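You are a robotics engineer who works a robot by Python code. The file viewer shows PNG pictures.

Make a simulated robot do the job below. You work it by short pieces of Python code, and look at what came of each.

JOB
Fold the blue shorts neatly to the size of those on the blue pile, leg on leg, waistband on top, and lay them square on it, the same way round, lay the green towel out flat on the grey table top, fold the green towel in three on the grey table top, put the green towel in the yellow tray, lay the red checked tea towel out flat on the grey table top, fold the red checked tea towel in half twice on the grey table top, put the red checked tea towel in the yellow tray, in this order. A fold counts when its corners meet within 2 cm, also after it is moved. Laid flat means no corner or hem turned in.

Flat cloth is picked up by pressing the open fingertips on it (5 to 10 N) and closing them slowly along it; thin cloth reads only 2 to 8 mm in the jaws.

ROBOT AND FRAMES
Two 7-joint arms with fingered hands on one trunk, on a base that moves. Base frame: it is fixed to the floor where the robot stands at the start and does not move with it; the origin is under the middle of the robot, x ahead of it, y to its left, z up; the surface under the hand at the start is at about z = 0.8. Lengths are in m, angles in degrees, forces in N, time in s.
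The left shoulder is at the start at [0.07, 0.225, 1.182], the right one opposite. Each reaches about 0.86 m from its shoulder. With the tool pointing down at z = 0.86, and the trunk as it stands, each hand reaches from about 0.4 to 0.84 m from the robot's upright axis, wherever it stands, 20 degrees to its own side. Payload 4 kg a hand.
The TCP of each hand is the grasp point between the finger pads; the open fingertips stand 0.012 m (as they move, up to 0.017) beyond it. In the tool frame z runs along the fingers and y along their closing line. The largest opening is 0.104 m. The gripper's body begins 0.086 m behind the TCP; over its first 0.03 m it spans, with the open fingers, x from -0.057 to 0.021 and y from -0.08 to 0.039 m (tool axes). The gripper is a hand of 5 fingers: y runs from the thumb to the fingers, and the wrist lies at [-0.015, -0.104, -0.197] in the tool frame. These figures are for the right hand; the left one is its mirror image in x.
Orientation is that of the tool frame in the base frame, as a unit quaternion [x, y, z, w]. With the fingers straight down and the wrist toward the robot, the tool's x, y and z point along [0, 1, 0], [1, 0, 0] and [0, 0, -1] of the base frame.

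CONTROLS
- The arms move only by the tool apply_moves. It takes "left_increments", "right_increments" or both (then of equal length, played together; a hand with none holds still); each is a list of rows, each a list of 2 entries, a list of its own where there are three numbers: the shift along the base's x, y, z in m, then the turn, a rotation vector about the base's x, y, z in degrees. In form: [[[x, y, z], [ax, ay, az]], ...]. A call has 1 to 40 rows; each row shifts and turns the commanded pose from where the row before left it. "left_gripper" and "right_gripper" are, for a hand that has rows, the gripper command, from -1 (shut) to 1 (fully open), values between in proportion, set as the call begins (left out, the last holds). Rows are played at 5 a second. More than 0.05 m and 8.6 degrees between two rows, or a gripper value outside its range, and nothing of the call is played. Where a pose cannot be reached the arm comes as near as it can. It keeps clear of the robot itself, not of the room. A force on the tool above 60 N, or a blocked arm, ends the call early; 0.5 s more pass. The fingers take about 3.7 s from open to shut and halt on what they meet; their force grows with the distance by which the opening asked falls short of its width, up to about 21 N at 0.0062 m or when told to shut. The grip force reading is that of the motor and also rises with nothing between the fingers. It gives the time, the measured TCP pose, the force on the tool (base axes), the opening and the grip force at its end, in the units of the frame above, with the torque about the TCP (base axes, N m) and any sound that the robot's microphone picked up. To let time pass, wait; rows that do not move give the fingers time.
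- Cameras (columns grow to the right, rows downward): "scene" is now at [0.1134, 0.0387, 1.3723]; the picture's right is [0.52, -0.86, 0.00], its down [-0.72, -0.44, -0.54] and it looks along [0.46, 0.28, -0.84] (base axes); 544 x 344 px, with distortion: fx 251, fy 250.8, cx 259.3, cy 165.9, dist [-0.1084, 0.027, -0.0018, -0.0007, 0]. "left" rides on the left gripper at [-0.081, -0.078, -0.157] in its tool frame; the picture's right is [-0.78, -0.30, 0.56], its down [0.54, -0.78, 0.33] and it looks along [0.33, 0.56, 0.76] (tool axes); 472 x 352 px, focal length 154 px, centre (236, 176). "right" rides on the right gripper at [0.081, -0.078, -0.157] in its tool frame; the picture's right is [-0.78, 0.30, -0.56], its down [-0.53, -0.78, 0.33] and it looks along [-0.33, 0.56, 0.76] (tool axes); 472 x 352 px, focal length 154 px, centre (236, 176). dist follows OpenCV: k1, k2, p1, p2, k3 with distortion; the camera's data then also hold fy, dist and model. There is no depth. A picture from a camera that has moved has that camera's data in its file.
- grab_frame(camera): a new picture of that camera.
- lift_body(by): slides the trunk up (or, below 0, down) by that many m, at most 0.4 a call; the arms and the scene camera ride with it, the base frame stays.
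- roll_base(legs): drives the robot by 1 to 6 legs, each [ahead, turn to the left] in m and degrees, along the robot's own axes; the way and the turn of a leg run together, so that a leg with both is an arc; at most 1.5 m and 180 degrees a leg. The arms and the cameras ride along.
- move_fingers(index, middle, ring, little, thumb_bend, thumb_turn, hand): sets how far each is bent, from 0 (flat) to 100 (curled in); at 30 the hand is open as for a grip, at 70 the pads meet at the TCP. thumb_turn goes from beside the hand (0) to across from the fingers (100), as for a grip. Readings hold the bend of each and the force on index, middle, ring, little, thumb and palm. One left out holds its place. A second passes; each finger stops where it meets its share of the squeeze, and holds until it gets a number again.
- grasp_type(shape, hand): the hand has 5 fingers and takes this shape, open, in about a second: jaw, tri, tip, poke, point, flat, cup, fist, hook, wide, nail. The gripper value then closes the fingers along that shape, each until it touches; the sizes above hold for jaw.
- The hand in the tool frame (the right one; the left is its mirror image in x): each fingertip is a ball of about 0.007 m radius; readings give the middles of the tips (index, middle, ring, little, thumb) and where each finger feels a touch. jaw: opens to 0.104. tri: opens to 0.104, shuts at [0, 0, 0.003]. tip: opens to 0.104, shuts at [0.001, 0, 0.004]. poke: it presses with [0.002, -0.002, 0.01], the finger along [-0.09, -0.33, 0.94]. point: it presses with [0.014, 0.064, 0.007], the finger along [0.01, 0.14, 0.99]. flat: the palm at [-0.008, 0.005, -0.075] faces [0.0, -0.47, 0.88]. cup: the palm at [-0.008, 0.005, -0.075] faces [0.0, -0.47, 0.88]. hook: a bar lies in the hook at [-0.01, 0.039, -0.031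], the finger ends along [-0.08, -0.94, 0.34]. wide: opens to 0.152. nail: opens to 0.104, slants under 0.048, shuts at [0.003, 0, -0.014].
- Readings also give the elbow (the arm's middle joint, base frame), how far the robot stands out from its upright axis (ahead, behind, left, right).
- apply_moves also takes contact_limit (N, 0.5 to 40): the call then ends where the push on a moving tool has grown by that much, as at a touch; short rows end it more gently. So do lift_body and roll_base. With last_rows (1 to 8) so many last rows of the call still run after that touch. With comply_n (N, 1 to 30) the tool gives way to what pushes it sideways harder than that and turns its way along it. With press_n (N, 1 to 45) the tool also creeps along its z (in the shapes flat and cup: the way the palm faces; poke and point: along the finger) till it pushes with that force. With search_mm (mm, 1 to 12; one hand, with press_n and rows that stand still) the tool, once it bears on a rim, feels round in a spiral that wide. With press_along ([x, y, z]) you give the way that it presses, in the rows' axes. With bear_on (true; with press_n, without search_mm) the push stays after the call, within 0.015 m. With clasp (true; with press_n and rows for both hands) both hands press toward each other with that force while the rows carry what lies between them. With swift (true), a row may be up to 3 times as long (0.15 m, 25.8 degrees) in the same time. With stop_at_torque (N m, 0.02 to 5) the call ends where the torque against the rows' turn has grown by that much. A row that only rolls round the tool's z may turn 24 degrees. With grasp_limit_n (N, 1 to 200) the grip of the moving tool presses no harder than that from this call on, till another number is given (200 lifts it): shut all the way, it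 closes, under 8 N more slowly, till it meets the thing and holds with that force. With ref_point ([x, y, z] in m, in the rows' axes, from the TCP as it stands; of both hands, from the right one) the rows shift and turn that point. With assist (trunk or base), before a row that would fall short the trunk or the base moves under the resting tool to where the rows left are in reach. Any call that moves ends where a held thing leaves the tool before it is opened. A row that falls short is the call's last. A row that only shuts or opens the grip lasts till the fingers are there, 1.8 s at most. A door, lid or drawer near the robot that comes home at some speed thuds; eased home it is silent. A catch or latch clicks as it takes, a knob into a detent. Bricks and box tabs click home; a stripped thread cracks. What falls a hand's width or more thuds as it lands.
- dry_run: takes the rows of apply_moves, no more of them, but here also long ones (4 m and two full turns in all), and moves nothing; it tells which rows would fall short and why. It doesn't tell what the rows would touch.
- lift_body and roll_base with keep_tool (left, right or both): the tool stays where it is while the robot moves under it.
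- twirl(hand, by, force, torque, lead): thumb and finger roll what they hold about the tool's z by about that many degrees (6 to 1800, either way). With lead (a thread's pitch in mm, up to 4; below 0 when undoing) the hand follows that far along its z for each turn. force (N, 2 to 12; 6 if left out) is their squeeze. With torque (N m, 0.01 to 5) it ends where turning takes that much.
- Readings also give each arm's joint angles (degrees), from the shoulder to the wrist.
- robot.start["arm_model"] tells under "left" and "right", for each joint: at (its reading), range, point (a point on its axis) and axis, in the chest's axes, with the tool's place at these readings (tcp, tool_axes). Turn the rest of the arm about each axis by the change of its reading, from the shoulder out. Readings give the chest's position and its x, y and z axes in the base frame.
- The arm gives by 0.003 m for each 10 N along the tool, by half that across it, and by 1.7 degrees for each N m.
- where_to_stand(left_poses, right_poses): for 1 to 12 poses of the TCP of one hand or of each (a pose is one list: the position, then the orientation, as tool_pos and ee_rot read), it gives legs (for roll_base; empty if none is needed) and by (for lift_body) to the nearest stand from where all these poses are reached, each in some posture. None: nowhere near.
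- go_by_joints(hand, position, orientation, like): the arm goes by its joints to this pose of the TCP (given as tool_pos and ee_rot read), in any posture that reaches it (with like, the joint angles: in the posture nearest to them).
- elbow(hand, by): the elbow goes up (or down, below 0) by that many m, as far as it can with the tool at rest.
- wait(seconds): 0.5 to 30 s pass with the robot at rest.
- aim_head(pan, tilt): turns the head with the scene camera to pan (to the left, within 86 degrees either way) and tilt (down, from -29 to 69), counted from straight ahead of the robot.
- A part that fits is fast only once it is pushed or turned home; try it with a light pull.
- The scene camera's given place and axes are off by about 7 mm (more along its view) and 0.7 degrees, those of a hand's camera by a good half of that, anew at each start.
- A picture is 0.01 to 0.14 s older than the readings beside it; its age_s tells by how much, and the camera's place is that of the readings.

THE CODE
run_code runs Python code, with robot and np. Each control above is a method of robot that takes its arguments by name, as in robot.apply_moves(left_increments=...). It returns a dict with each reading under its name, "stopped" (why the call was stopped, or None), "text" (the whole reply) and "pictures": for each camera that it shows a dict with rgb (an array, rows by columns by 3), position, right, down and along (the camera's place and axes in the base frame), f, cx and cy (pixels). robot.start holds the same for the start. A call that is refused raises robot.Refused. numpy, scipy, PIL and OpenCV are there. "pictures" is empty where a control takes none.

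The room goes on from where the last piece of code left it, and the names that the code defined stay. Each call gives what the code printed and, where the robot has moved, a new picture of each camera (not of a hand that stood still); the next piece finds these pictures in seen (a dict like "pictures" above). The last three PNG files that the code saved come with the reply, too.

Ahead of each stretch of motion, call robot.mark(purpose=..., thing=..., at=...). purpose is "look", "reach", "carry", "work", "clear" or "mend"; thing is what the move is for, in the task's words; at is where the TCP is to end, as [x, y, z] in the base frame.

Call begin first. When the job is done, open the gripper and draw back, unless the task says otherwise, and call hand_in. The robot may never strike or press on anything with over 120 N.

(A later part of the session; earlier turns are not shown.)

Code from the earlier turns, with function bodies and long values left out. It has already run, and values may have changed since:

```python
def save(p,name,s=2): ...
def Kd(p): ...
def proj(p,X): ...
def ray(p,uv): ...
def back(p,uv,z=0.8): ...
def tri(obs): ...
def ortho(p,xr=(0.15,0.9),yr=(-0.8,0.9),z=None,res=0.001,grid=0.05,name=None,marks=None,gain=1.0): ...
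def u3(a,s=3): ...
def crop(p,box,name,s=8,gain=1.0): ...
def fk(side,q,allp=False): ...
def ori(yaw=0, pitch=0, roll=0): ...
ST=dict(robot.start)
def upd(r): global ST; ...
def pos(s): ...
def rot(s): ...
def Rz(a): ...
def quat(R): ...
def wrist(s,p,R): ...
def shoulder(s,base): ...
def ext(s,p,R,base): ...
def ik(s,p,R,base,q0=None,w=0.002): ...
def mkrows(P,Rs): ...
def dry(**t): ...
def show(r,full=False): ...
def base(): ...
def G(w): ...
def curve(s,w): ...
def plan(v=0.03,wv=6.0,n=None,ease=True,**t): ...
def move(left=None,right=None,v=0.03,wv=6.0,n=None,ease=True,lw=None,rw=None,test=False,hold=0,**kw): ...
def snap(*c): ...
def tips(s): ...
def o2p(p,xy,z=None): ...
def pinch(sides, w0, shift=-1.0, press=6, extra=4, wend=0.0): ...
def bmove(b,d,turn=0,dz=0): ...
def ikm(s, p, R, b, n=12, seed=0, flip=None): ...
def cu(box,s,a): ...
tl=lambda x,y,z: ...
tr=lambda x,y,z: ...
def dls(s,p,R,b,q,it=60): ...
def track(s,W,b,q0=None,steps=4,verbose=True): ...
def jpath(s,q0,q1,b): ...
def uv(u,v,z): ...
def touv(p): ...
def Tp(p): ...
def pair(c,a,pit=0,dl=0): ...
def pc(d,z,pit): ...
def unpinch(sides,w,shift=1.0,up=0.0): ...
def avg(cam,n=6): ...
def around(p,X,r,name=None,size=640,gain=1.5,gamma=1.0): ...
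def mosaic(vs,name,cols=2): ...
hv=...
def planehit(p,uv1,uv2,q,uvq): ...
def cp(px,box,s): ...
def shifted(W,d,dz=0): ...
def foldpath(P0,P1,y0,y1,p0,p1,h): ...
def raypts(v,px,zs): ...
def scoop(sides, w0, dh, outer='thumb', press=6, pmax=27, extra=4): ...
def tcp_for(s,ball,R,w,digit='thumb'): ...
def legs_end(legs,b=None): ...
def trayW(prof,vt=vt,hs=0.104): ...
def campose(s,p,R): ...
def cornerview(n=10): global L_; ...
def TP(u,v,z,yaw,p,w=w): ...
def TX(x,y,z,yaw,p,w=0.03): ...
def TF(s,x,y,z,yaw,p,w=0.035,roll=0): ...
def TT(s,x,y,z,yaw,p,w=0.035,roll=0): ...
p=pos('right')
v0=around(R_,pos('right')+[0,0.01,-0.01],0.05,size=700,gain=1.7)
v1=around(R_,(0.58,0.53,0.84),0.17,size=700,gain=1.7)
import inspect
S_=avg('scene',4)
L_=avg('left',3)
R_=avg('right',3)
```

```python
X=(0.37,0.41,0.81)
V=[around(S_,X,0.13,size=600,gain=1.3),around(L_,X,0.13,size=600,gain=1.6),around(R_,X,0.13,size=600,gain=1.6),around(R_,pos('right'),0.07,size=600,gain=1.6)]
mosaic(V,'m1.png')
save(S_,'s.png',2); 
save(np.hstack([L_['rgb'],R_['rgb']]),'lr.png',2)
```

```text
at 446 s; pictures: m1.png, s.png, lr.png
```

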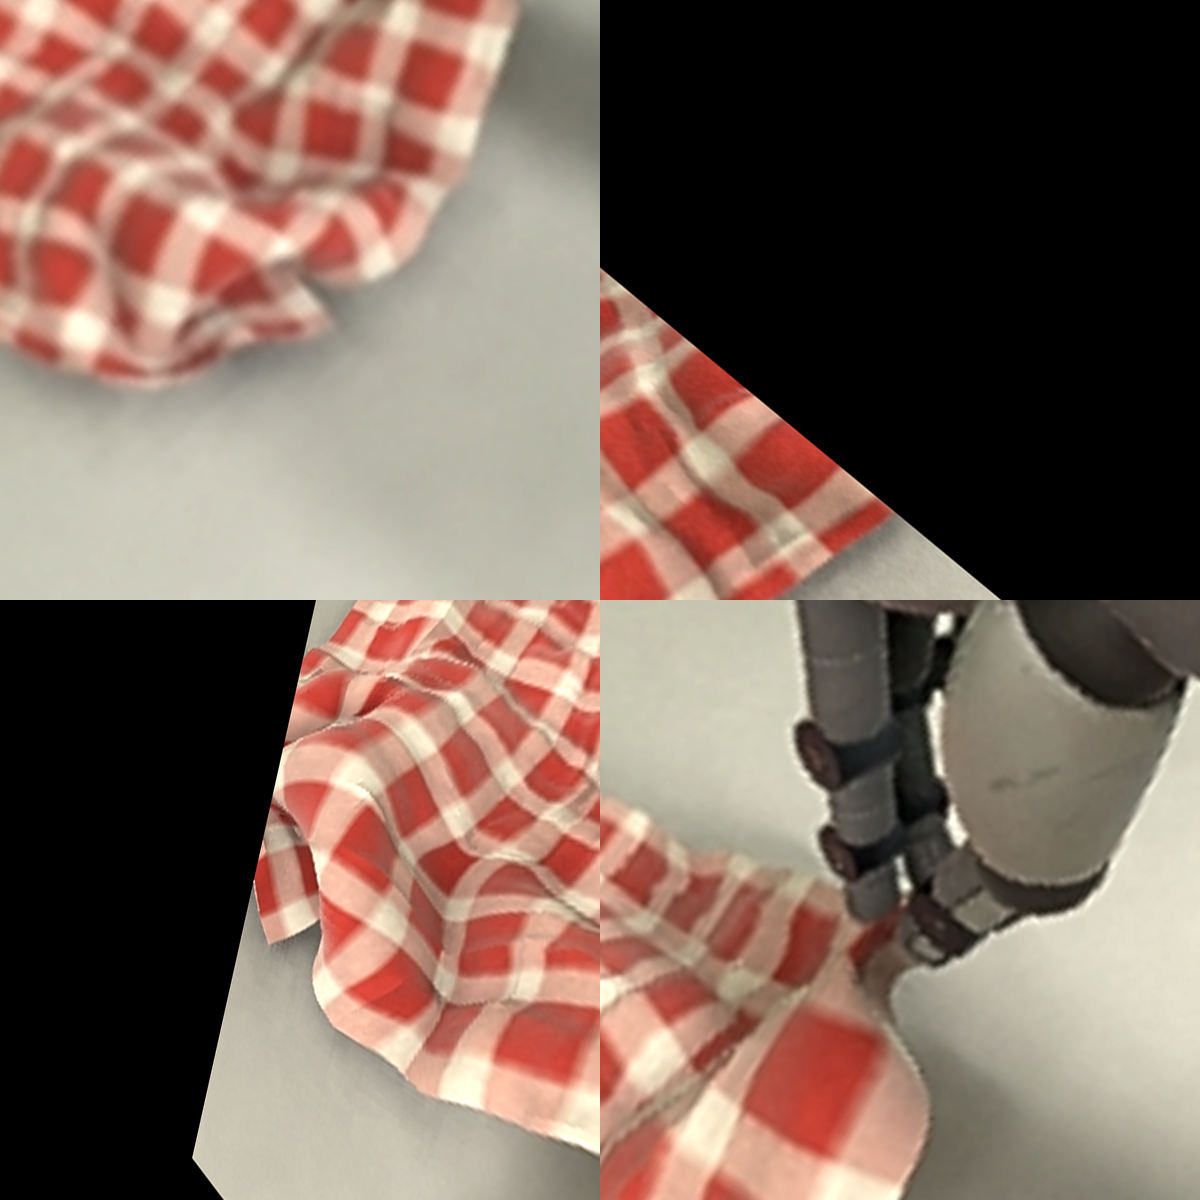

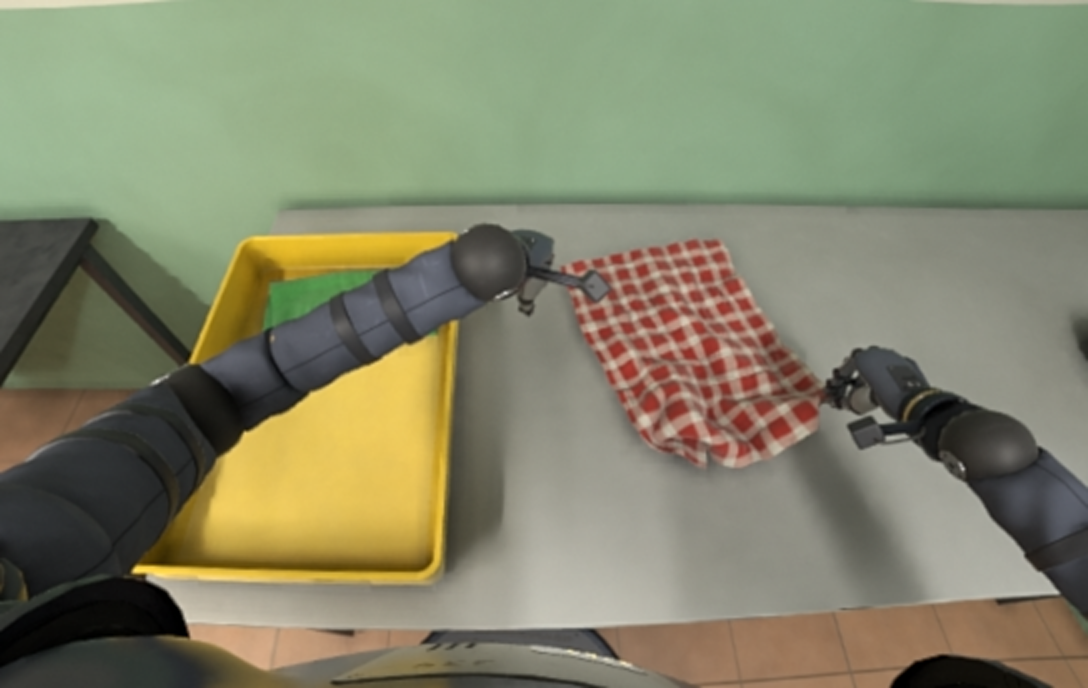

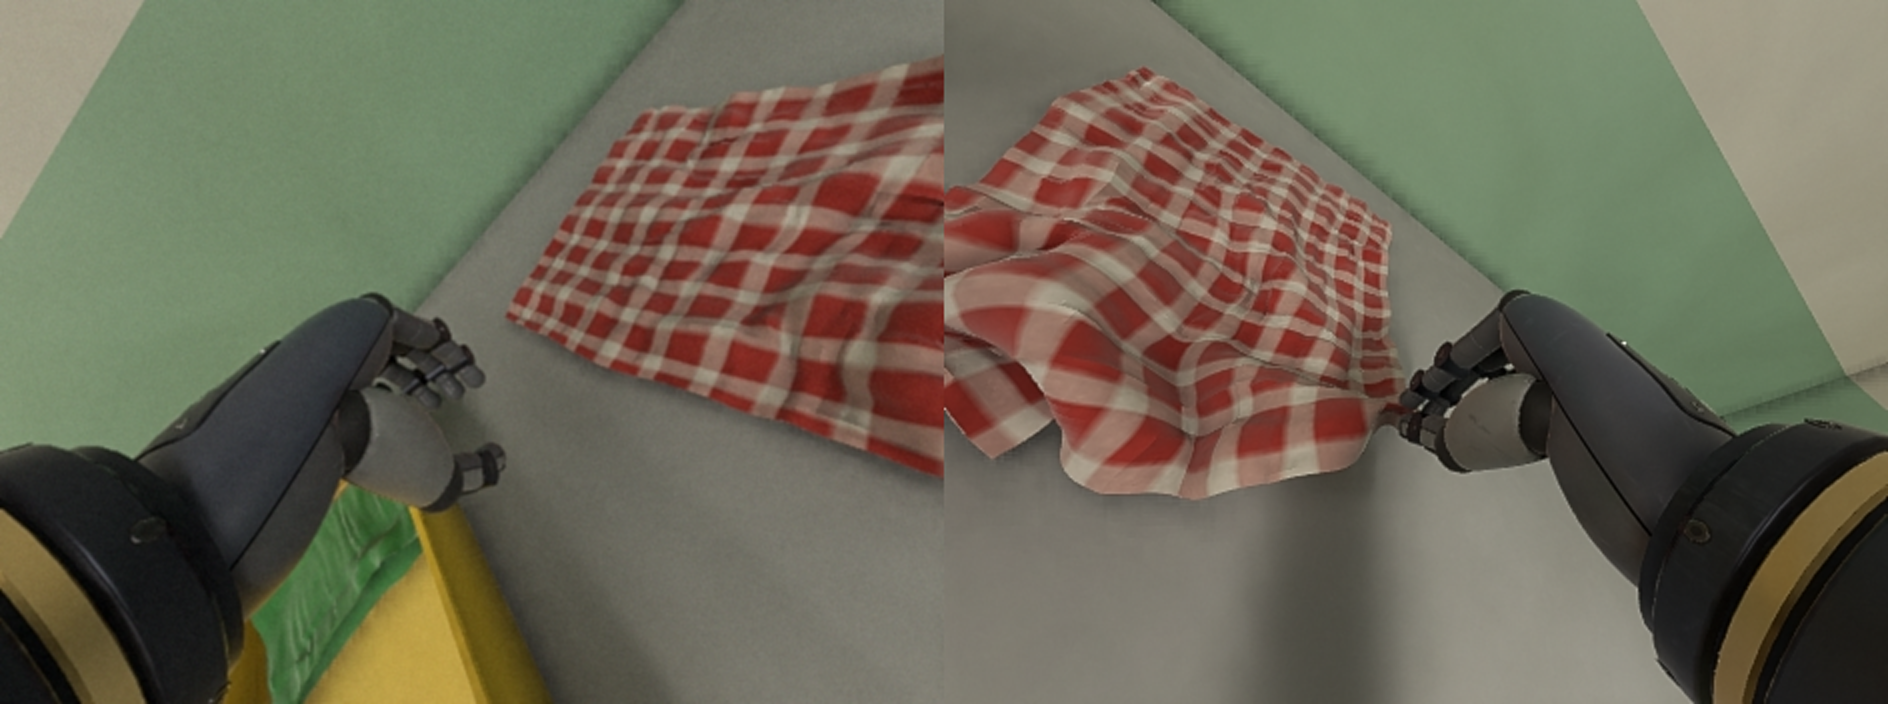

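```python
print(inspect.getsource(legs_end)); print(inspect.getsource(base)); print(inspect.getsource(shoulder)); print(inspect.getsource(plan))
print({k:v for k,v in ST.items() if not k.startswith(('left','right'))})
b=base(); print(b)
legs=[[-0.09,45],[-0.21,0],[-0.04,-53]]
W=[];bb=b
for d,t in legs:
    for k in range(3):
        bb=bmove(bb,d/3,t/3); W.append((pos('right'),rot('right'),bb)); print(np.round(bb,3), touv(np.array(bb[:2])).round(3))
track('right',W,b)
```

```text
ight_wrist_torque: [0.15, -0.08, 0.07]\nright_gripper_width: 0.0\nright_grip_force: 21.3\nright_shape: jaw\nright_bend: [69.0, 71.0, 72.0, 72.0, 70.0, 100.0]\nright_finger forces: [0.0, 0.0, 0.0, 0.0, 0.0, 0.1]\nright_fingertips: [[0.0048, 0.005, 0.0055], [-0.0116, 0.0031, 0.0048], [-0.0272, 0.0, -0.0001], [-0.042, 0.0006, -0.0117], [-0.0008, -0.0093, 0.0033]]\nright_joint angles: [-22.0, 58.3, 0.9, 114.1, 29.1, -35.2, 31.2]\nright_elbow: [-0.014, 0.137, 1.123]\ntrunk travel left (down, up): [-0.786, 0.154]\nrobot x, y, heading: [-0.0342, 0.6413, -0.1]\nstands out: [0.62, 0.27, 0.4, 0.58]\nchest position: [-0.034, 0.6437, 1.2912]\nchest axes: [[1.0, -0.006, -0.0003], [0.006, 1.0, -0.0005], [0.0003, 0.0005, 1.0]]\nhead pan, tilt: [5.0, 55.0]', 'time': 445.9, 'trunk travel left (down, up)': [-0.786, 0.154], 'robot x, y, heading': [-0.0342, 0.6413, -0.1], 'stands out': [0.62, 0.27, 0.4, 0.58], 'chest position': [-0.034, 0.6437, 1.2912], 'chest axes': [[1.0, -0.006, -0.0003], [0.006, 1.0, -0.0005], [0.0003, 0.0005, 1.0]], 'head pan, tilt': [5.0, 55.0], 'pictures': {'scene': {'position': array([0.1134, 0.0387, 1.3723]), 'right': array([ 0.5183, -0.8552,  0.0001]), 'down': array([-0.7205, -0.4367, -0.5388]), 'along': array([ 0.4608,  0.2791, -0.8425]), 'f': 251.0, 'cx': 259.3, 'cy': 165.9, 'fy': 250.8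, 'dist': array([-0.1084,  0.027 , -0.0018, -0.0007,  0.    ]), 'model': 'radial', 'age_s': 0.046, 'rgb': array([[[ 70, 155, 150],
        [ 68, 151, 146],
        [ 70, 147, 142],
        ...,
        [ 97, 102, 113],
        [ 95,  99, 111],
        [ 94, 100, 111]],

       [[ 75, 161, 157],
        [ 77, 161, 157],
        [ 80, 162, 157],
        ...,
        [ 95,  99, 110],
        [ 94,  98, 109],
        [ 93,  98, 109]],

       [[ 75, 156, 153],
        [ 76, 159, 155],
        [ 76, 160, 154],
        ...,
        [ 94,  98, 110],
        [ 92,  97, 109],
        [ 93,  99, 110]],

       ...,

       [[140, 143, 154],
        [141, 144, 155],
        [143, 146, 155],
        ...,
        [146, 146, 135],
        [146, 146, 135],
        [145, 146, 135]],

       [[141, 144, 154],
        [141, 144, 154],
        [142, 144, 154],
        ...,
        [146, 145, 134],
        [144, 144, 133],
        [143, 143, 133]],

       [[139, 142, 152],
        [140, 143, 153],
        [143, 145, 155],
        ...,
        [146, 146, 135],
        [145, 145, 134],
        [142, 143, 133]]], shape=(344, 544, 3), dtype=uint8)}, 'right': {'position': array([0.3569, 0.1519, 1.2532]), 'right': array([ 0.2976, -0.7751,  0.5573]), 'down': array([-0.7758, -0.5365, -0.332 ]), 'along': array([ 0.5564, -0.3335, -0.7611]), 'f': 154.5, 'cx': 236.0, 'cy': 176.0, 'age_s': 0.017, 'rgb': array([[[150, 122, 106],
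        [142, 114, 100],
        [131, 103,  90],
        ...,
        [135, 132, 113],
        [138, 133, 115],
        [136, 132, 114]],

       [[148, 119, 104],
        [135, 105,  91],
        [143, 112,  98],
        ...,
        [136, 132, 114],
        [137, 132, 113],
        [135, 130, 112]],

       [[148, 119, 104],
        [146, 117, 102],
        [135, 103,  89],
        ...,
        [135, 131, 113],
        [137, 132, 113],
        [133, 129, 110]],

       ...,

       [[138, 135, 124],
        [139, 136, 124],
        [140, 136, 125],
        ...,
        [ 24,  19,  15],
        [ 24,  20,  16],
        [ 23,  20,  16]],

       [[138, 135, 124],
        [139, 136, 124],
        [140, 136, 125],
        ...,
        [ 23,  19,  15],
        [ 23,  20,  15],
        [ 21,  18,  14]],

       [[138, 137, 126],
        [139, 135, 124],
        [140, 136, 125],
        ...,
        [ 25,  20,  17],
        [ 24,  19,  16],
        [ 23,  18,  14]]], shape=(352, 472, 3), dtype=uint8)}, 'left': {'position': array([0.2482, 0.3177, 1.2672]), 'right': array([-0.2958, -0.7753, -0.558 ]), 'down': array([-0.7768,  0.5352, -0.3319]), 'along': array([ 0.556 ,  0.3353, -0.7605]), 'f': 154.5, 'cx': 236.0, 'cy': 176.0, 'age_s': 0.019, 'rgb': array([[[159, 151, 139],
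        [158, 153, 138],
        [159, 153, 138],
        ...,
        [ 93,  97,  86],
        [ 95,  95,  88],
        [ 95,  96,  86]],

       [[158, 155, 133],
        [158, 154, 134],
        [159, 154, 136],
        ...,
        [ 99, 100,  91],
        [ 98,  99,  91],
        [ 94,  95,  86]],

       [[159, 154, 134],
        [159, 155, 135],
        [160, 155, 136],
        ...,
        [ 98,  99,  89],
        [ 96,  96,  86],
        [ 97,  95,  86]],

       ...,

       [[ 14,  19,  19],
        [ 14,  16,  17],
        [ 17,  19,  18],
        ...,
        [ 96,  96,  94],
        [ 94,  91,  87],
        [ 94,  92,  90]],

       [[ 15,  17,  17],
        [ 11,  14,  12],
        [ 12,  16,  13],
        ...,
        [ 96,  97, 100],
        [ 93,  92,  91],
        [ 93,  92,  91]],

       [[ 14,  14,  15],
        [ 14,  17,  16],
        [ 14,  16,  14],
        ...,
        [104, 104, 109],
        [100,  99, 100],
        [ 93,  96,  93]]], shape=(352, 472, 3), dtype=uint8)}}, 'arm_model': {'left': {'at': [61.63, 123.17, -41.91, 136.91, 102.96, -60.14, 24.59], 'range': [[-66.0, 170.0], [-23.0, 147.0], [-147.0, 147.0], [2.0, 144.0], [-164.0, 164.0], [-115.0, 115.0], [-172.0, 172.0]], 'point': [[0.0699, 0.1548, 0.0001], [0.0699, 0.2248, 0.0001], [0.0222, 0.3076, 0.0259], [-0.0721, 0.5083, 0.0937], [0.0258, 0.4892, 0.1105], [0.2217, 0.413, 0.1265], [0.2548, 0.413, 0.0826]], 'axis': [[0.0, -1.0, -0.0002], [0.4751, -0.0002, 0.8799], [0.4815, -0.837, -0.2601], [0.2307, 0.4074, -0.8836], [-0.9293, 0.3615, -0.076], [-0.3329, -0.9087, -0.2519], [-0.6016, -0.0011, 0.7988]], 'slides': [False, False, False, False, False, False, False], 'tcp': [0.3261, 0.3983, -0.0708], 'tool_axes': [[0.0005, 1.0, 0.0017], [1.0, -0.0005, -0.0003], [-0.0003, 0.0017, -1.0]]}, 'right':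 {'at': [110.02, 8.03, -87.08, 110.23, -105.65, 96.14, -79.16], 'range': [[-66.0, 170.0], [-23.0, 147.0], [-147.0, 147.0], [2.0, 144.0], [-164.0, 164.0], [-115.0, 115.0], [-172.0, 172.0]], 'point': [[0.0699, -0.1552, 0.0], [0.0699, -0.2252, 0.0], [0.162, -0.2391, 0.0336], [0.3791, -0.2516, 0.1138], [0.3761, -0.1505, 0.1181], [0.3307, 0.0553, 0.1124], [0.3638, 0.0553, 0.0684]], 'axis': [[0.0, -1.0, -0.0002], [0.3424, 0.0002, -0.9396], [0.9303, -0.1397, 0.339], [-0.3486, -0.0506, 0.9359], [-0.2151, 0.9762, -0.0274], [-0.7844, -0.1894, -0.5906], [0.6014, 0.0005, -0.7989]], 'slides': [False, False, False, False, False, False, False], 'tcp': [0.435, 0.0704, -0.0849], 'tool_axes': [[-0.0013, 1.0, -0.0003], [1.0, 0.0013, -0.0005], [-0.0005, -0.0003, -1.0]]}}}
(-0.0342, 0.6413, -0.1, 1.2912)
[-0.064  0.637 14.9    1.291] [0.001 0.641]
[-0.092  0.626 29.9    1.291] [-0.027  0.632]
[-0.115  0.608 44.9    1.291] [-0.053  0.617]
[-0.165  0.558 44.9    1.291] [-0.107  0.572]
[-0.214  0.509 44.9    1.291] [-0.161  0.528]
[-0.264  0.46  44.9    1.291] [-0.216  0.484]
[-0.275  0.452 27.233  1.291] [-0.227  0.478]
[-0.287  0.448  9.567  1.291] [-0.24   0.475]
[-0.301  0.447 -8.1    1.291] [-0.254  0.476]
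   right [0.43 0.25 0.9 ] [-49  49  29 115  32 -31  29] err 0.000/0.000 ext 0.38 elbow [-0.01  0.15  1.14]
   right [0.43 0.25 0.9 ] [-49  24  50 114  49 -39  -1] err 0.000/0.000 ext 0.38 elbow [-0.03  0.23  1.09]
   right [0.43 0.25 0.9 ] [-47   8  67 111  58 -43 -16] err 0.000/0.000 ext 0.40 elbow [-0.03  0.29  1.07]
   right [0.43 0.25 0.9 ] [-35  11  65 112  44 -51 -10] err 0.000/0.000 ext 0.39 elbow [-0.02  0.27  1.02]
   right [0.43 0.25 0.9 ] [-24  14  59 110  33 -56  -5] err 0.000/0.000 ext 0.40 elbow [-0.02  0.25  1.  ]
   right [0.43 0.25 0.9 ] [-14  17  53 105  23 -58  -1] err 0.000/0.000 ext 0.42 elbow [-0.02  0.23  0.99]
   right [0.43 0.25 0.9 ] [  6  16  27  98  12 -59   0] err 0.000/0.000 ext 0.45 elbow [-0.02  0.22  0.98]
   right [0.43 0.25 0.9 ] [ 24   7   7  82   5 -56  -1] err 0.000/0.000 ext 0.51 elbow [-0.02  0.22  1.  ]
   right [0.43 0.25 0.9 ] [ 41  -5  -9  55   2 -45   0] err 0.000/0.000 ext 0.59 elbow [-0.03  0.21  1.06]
at 446 s; pictures: none, as the robot has not moved
```

```python
robot.mark(purpose='work',thing='red checked tea towel',at=[0.40,0.165,0.865])
W=[((0.415,0.205,0.89),ori(4,14)),((0.40,0.165,0.865),ori(6,14))]
move(right=W,test=True)
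move(right=W,v=0.018)
S_=avg('scene',2); R_=avg('right',2)
ortho(S_,name='o.png',xr=(0.2,0.95),yr=(0.0,0.8),z=0.803,res=0.001,grid=0.05)
X=(0.37,0.39,0.81)
V=[around(S_,X,0.13,size=600,gain=1.3),around(R_,X,0.13,size=600,gain=1.6)]
mosaic(V,'m1.png')
```

```text
6 rows: every row is in reach
t=448.3 stop=None base=[-0.0342, 0.6413, -0.1] chest z=1.291
 left p=[0.5291 0.661  0.9495] F=[0.7, -0.6, 1.1] w=0.0346 g=0.1 ff=[0.0, 0.1, 0.0, 0.1, 0.0, 0.0] q=[ 43  20 -60 101  15 -77  51] el=[0.26, 0.966, 1.068]
 right p=[0.4    0.1643 0.8653] F=[1.5, 1.2, -1.8] w=0.0000 g=21.3 ff=[0.0, 0.0, 0.0, 0.0, 0.0, 0.0] q=[-34  72   0 100  44  -9  26] el=[-0.008, 0.104, 1.197]
 right joints allow a turn about the tool's z of: [270.0, -10.0]
at 448 s; pictures: scene, right, o.png, m1.png
```

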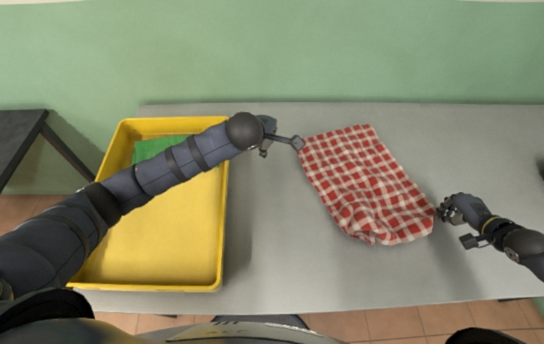

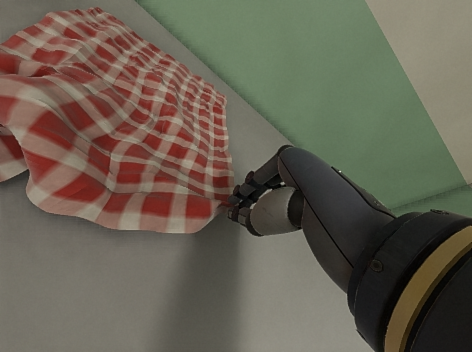

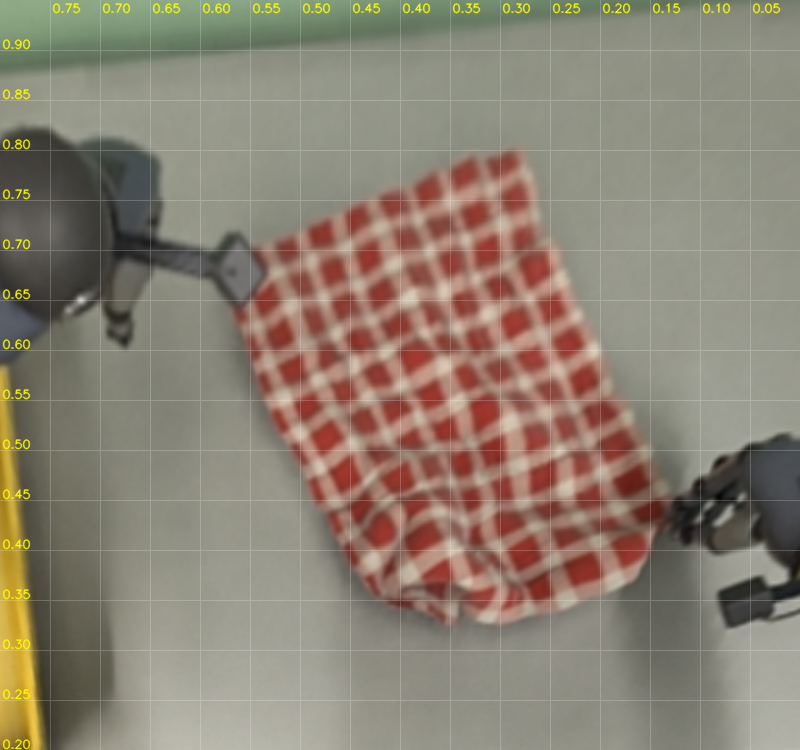

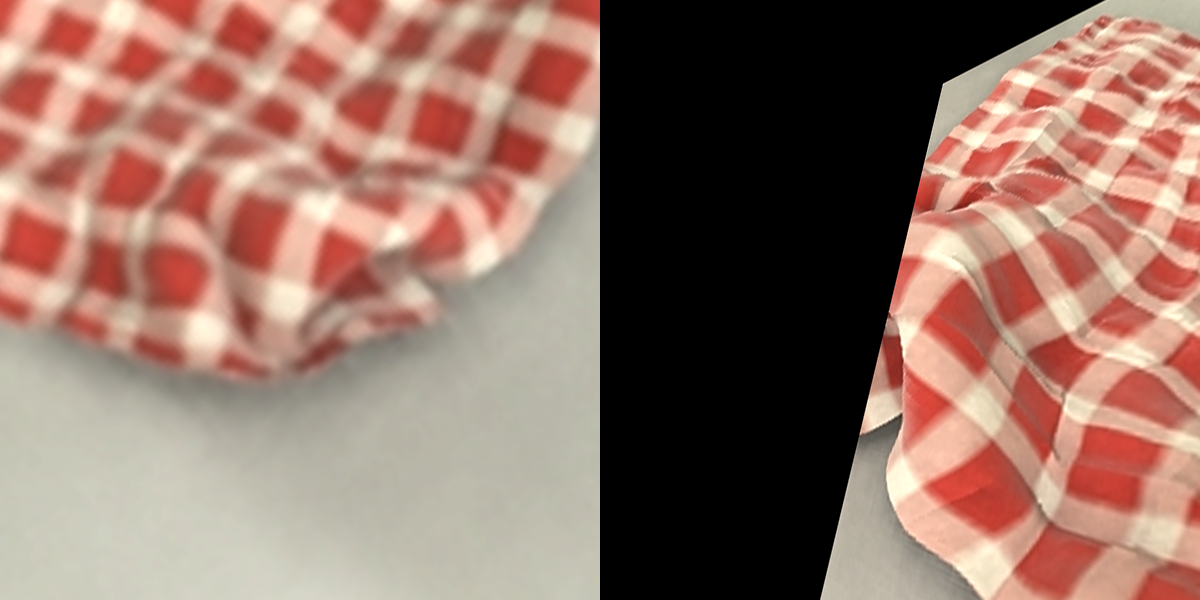

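```python
b=base()
legs=[[-0.08,46],[-0.19,0],[-0.03,-50]]
W=[];bb=b
for d,t in legs:
    for k in range(3):
        bb=bmove(bb,d/3,t/3); W.append((pos('right'),rot('right'),bb))
print(np.round(bb,3))
q=track('right',W,b)
track('right',[((0.235,0.27,0.83),ori(10,14))],bb,q0=q)
track('left',[((0.31,0.40,0.9),ori(-20,-4)),((0.32,0.365,0.815),ori(-20,-4)),((0.22,0.58,0.815),ori(-20,-4))],bb)
```

```text
[-0.265  0.464 -4.1    1.291]
   right [0.4  0.16 0.87] [-53  44  36 100  77 -22 -23] err 0.000/0.000 ext 0.44 elbow [-0.04  0.16  1.14]
   right [0.4  0.16 0.87] [-48  20  59  97  80 -39 -41] err 0.000/0.000 ext 0.46 elbow [-0.03  0.25  1.08]
   right [0.4  0.16 0.87] [-47   8  76  91  84 -47 -50] err 0.000/0.000 ext 0.48 elbow [-0.01  0.29  1.07]
   right [0.4  0.16 0.87] [-39   9  75  96  70 -49 -40] err 0.000/0.000 ext 0.46 elbow [-0.03  0.27  1.04]
   right [0.4  0.16 0.87] [-31  11  72  98  58 -51 -32] err 0.000/0.000 ext 0.45 elbow [-0.04  0.24  1.01]
   right [0.4  0.16 0.87] [-23  13  67  98  47 -52 -26] err 0.000/0.000 ext 0.45 elbow [-0.04  0.22  1.  ]
   right [0.4  0.16 0.87] [ -7  16  46  97  34 -55 -22] err 0.000/0.000 ext 0.45 elbow [-0.04  0.21  0.98]
   right [0.4  0.16 0.87] [ 11  12  25  89  24 -55 -22] err 0.000/0.000 ext 0.49 elbow [-0.05  0.2   0.98]
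   right [0.4  0.16 0.87] [ 26   4   7  72  19 -50 -24] err 0.000/0.000 ext 0.54 elbow [-0.05  0.2   1.01]
   right [0.24 0.27 0.83] [ -5  -3  -1 105  11 -51 -18] err 0.000/0.000 ext 0.42 elbow [-0.22  0.25  0.96]
   left [0.31 0.4  0.9 ] [ 47  11 -62  82  24 -73  43] err 0.000/0.000 ext 0.51 elbow [0.07 0.71 1.08]
   left [0.32 0.36 0.82] [ 45   2 -66  62  19 -59  44] err 0.000/0.000 ext 0.57 elbow [0.06 0.66 1.06]
   left [0.22 0.58 0.82] [ 29  42 -63 104  21 -59  47] err 0.000/0.000 ext 0.42 elbow [-0.03  0.88  1.07]
at 448 s; pictures: none, as the robot has not moved
```

```python
robot.mark(purpose='reach',thing='red checked tea towel',at=[0.30,0.445,0.95])
r=show(robot.roll_base(legs=legs,keep_tool='right'))
S_=avg('scene',3); R_=avg('right',2); L_=avg('left',3)
ortho(S_,name='o.png',xr=(0.15,0.9),yr=(0.0,0.8),z=0.803,res=0.001,grid=0.05)
X=(0.345,0.36,0.81)
V=[around(S_,X,0.10,size=600,gain=1.3),around(L_,X,0.10,size=600,gain=1.6)]
mosaic(V,'m1.png')
```

```text
t=451.0 stop=None base=[-0.0536, 0.6373, 11.9] chest z=1.291
 left p=[0.4914 0.7787 0.9493] F=[0.7, 0.9, 0.0] w=0.0346 g=0.1 ff=[0.0, 0.0, 0.0, 0.0, 0.1, 0.1] q=[ 43  20 -59 101  14 -77  51] el=[0.163, 1.017, 1.066]
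 right p=[0.3997 0.1644 0.8652] F=[1.2, 0.9, -1.8] w=0.0000 g=21.2 ff=[0.0, 0.0, 0.0, 0.0, 0.0, 0.0] q=[-66  64  28 100  44  -3  26] el=[0.006, 0.117, 1.219]
 cut short: leg 1
at 451 s; pictures: scene, left, o.png, m1.png
```

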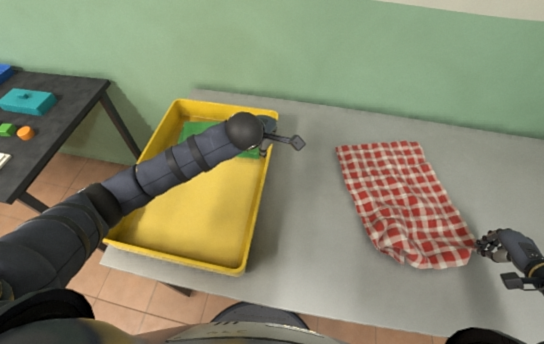

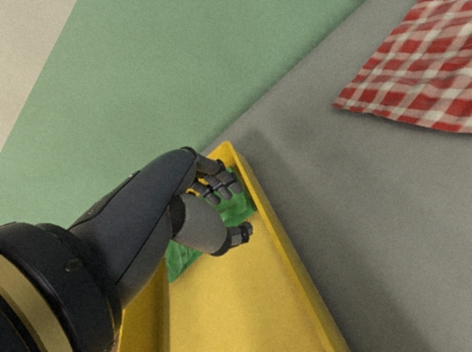

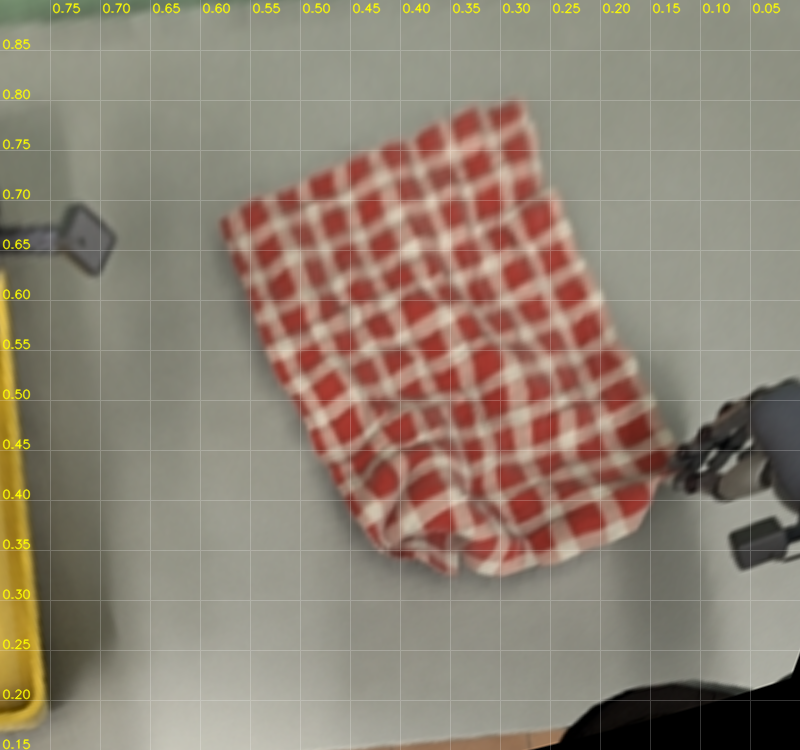

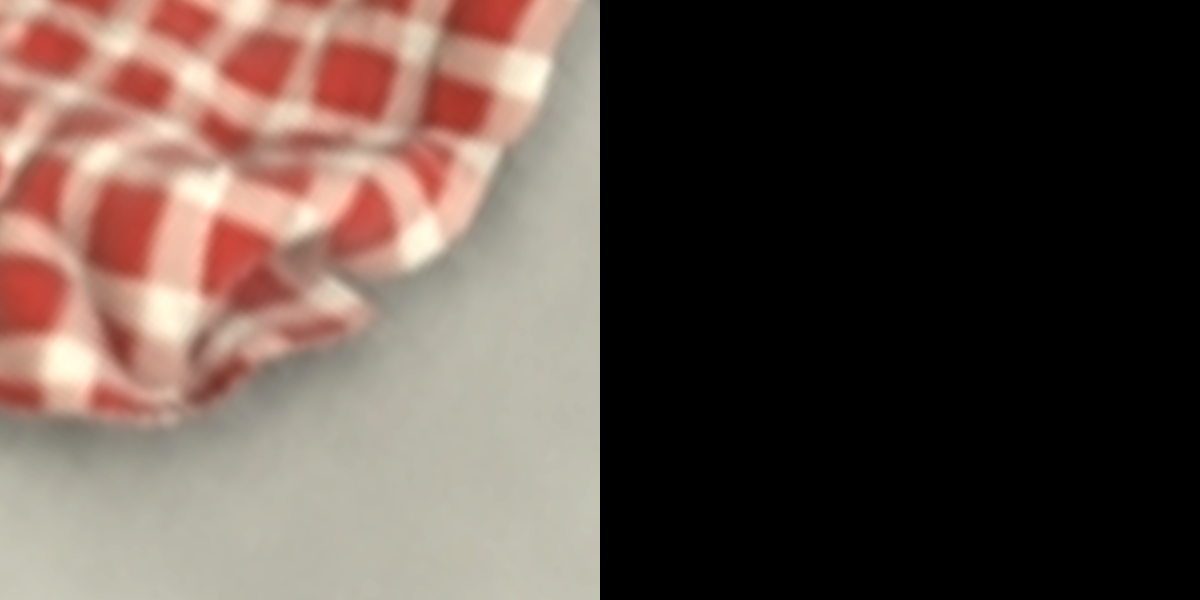

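```python
robot.mark(purpose='reach',thing='red checked tea towel',at=[0.30,0.445,0.95])
r=show(robot.elbow(hand='right',by=-0.17))
if ST['right_elbow'][2]<1.12:
    legs=[[-0.075,34],[-0.175,0],[-0.03,-50]]
    r=show(robot.roll_base(legs=legs,keep_tool='right'))
S_=avg('scene',3); R_=avg('right',2); L_=avg('left',3)
ortho(S_,name='o.png',xr=(0.15,0.9),yr=(0.0,0.8),z=0.803,res=0.001,grid=0.05)
X=(0.345,0.36,0.81)
V=[around(S_,X,0.10,size=600,gain=1.3),around(L_,X,0.10,size=600,gain=1.6)]
mosaic(V,'m1.png')
```

```text
t=453.1 stop=None base=[-0.0536, 0.6373, 11.9] chest z=1.291
 left p=[0.4914 0.7786 0.9495] F=[1.9, -0.3, 0.8] w=0.0346 g=0.0 ff=[0.1, 0.1, 0.0, 0.0, 0.1, 0.0] q=[ 43  20 -59 101  14 -77  51] el=[0.163, 1.017, 1.066]
 right p=[0.3994 0.1643 0.8655] F=[-0.1, 1.2, -1.2] w=0.0000 g=21.1 ff=[0.0, 0.0, 0.0, 0.0, 0.0, 0.1] q=[-32  29  42 100  68 -44 -34] el=[-0.04, 0.237, 1.046]
t=469.9 stop=None base=[-0.2665, 0.4673, -3.8] chest z=1.291
 left p=[0.2973 0.4528 0.9486] F=[0.1, -1.1, -0.1] w=0.0346 g=0.0 ff=[0.0, 0.1, 0.1, 0.0, 0.0, 0.0] q=[ 43  20 -59 101  14 -77  50] el=[0.046, 0.77, 1.066]
 right p=[0.3974 0.1608 0.8647] F=[0.9, 0.4, 0.9] w=0.0000 g=20.0 ff=[0.0, 0.1, 0.0, 0.0, 0.0, 0.0] q=[ 26  12  -3  72  23 -48 -13] el=[-0.059, 0.159, 1.009]
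at 470 s; pictures: scene, right, left, o.png, m1.png
```

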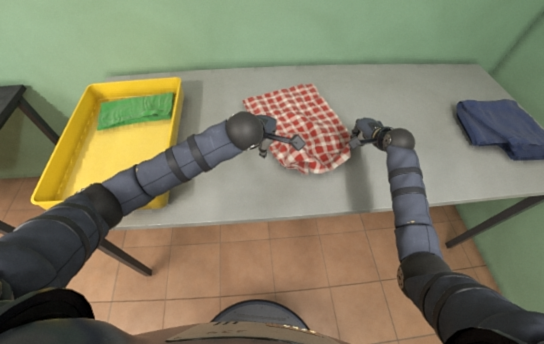

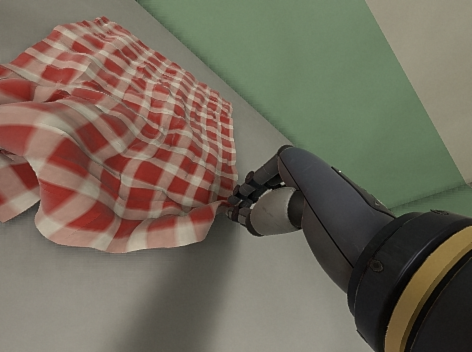

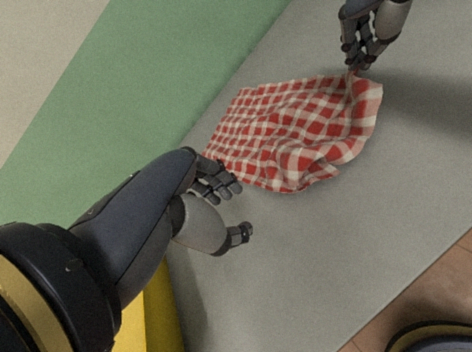

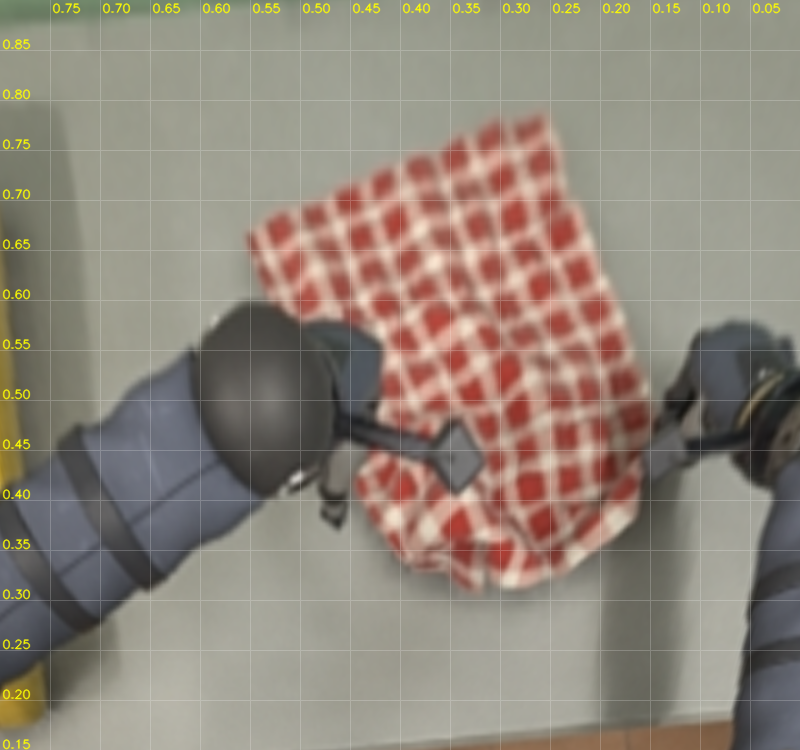

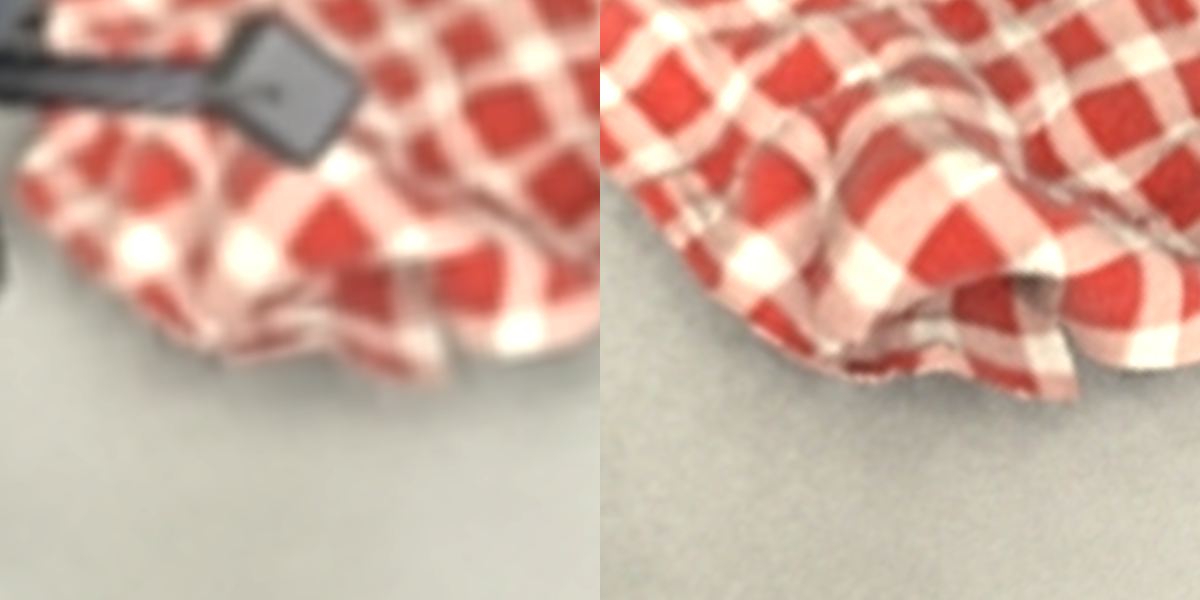

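```python
print(tri([(V[0],(450,385)),(V[1],(478,400))]))
print('corner',back(V[1],[(478,400)],0.803),back(V[0],[(450,385)],0.803))
print('pleat top',tri([(V[0],(415,240)),(V[1],(440,255))]), tri([(V[0],(250,257)),(V[1],(268,275))]), tri([(V[0],(520,330)),(V[1],(552,343))]))
print('edge', tri([(V[0],(320,340)),(V[1],(345,370))]),tri([(V[0],(225,360)),(V[1],(250,378))]))
X=(0.33,0.34,0.81)
V2=[around(S_,X,0.07,size=600,gain=1.1),around(L_,X,0.07,size=600,gain=1.4),around(R_,X,0.07,size=600,gain=1.6)]
mosaic(V2,'m1.png')
ortho(L_,name='o.png',xr=(0.25,0.45),yr=(0.22,0.46),z=0.804,res=0.00025,grid=0.02,gain=1.4)
```

```text
(array([0.2863, 0.3227, 0.8336]), [np.float64(0.0019485327872191187), np.float64(0.001948532787219098)])
corner [[0.299  0.3117 0.803 ]] [[0.3053 0.318  0.803 ]]
pleat top (array([0.3109, 0.3309, 0.8783]), [np.float64(0.0005956231803095056), np.float64(0.0005956231803093732)]) (array([0.3265, 0.3767, 0.8618]), [np.float64(0.0031276889161633574), np.float64(0.0031276889161633782)]) (array([0.2928, 0.3   , 0.8474]), [np.float64(0.001223271014554458), np.float64(0.0012232710145544032)])
edge (array([0.2934, 0.3624, 0.8594]), [np.float64(0.002458431237496111), np.float64(0.0024584312374960927)]) (array([0.3148, 0.3869, 0.8247]), [np.float64(0.00408532206385418), np.float64(0.004085322063854117)])
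at 470 s; pictures: m1.png, o.png
```

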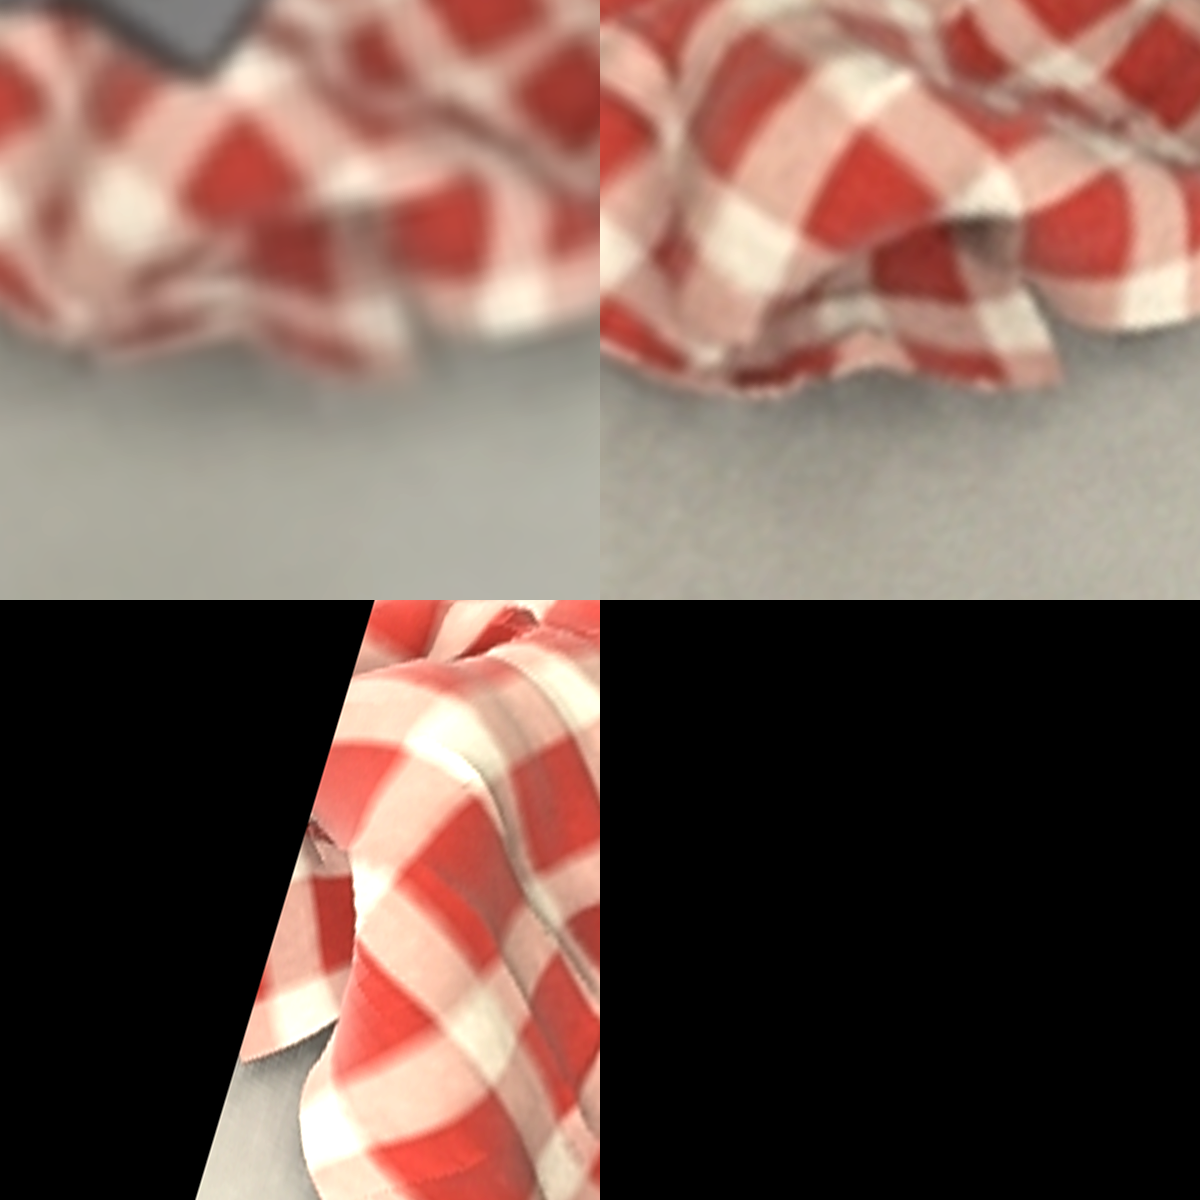

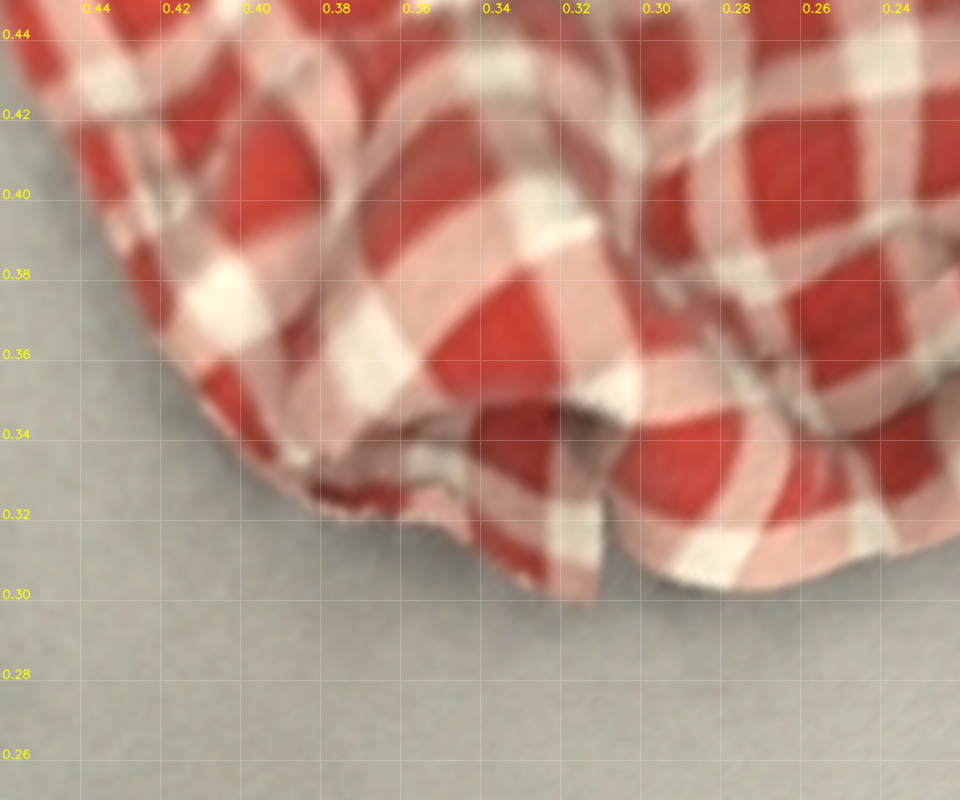

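```python
print(tri([(V2[1],(461,388)),(V2[2],(241,460))]))
W=[TF('left',0.305,0.385,0.89,-16,0,w=0.07),TF('left',0.306,0.334,0.838,-16,-4,w=0.07)]
robot.mark(purpose='reach',thing='red checked tea towel',at=np.round(W[-1][0],3).tolist())
move(left=W,test=True)
move(left=W,lw=0.07,v=0.022)
print(np.round(tips('left'),4))
L_=avg('left',3); R_=avg('right',2); S_=avg('scene',2)
X=(0.315,0.335,0.815)
V=[around(L_,X,0.06,size=600,gain=1.6),around(R_,X,0.06,size=600,gain=1.6)]
mosaic(V,'m1.png')
ortho(L_,name='o.png',xr=(0.25,0.42),yr=(0.24,0.42),z=0.804,res=0.00025,grid=0.02,gain=1.5,marks=tips('left'))
```

```text
(array([0.3006, 0.3124, 0.8008]), [np.float64(0.0017881555163845597), np.float64(0.0017881555163844418)])
8 rows: every row is in reach
t=472.2 stop=None base=[-0.2665, 0.4673, -3.8] chest z=1.291
 left p=[0.2645 0.343  0.8448] F=[1.2, 0.9, 1.0] w=0.0702 g=0.1 ff=[0.0, 0.0, 0.0, 0.0, 0.0, 0.0] q=[ 41   1 -66  75  12 -72  53] el=[0.04, 0.66, 1.048]
 right p=[0.3974 0.1609 0.8647] F=[0.7, 0.3, 1.1] w=0.0000 g=21.1 ff=[0.1, 0.0, 0.0, 0.1, 0.1, 0.1] q=[ 26  12  -3  72  23 -48 -13] el=[-0.059, 0.159, 1.008]
 left joints allow a turn about the tool's z of: [100.0, -40.0]
[[0.3031 0.3257 0.8378]
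 [0.3072 0.342  0.8377]
 [0.3124 0.3578 0.8414]
 [0.3192 0.3721 0.8555]
 [0.2228 0.3549 0.8445]]
at 472 s; pictures: scene, left, m1.png, o.png
```

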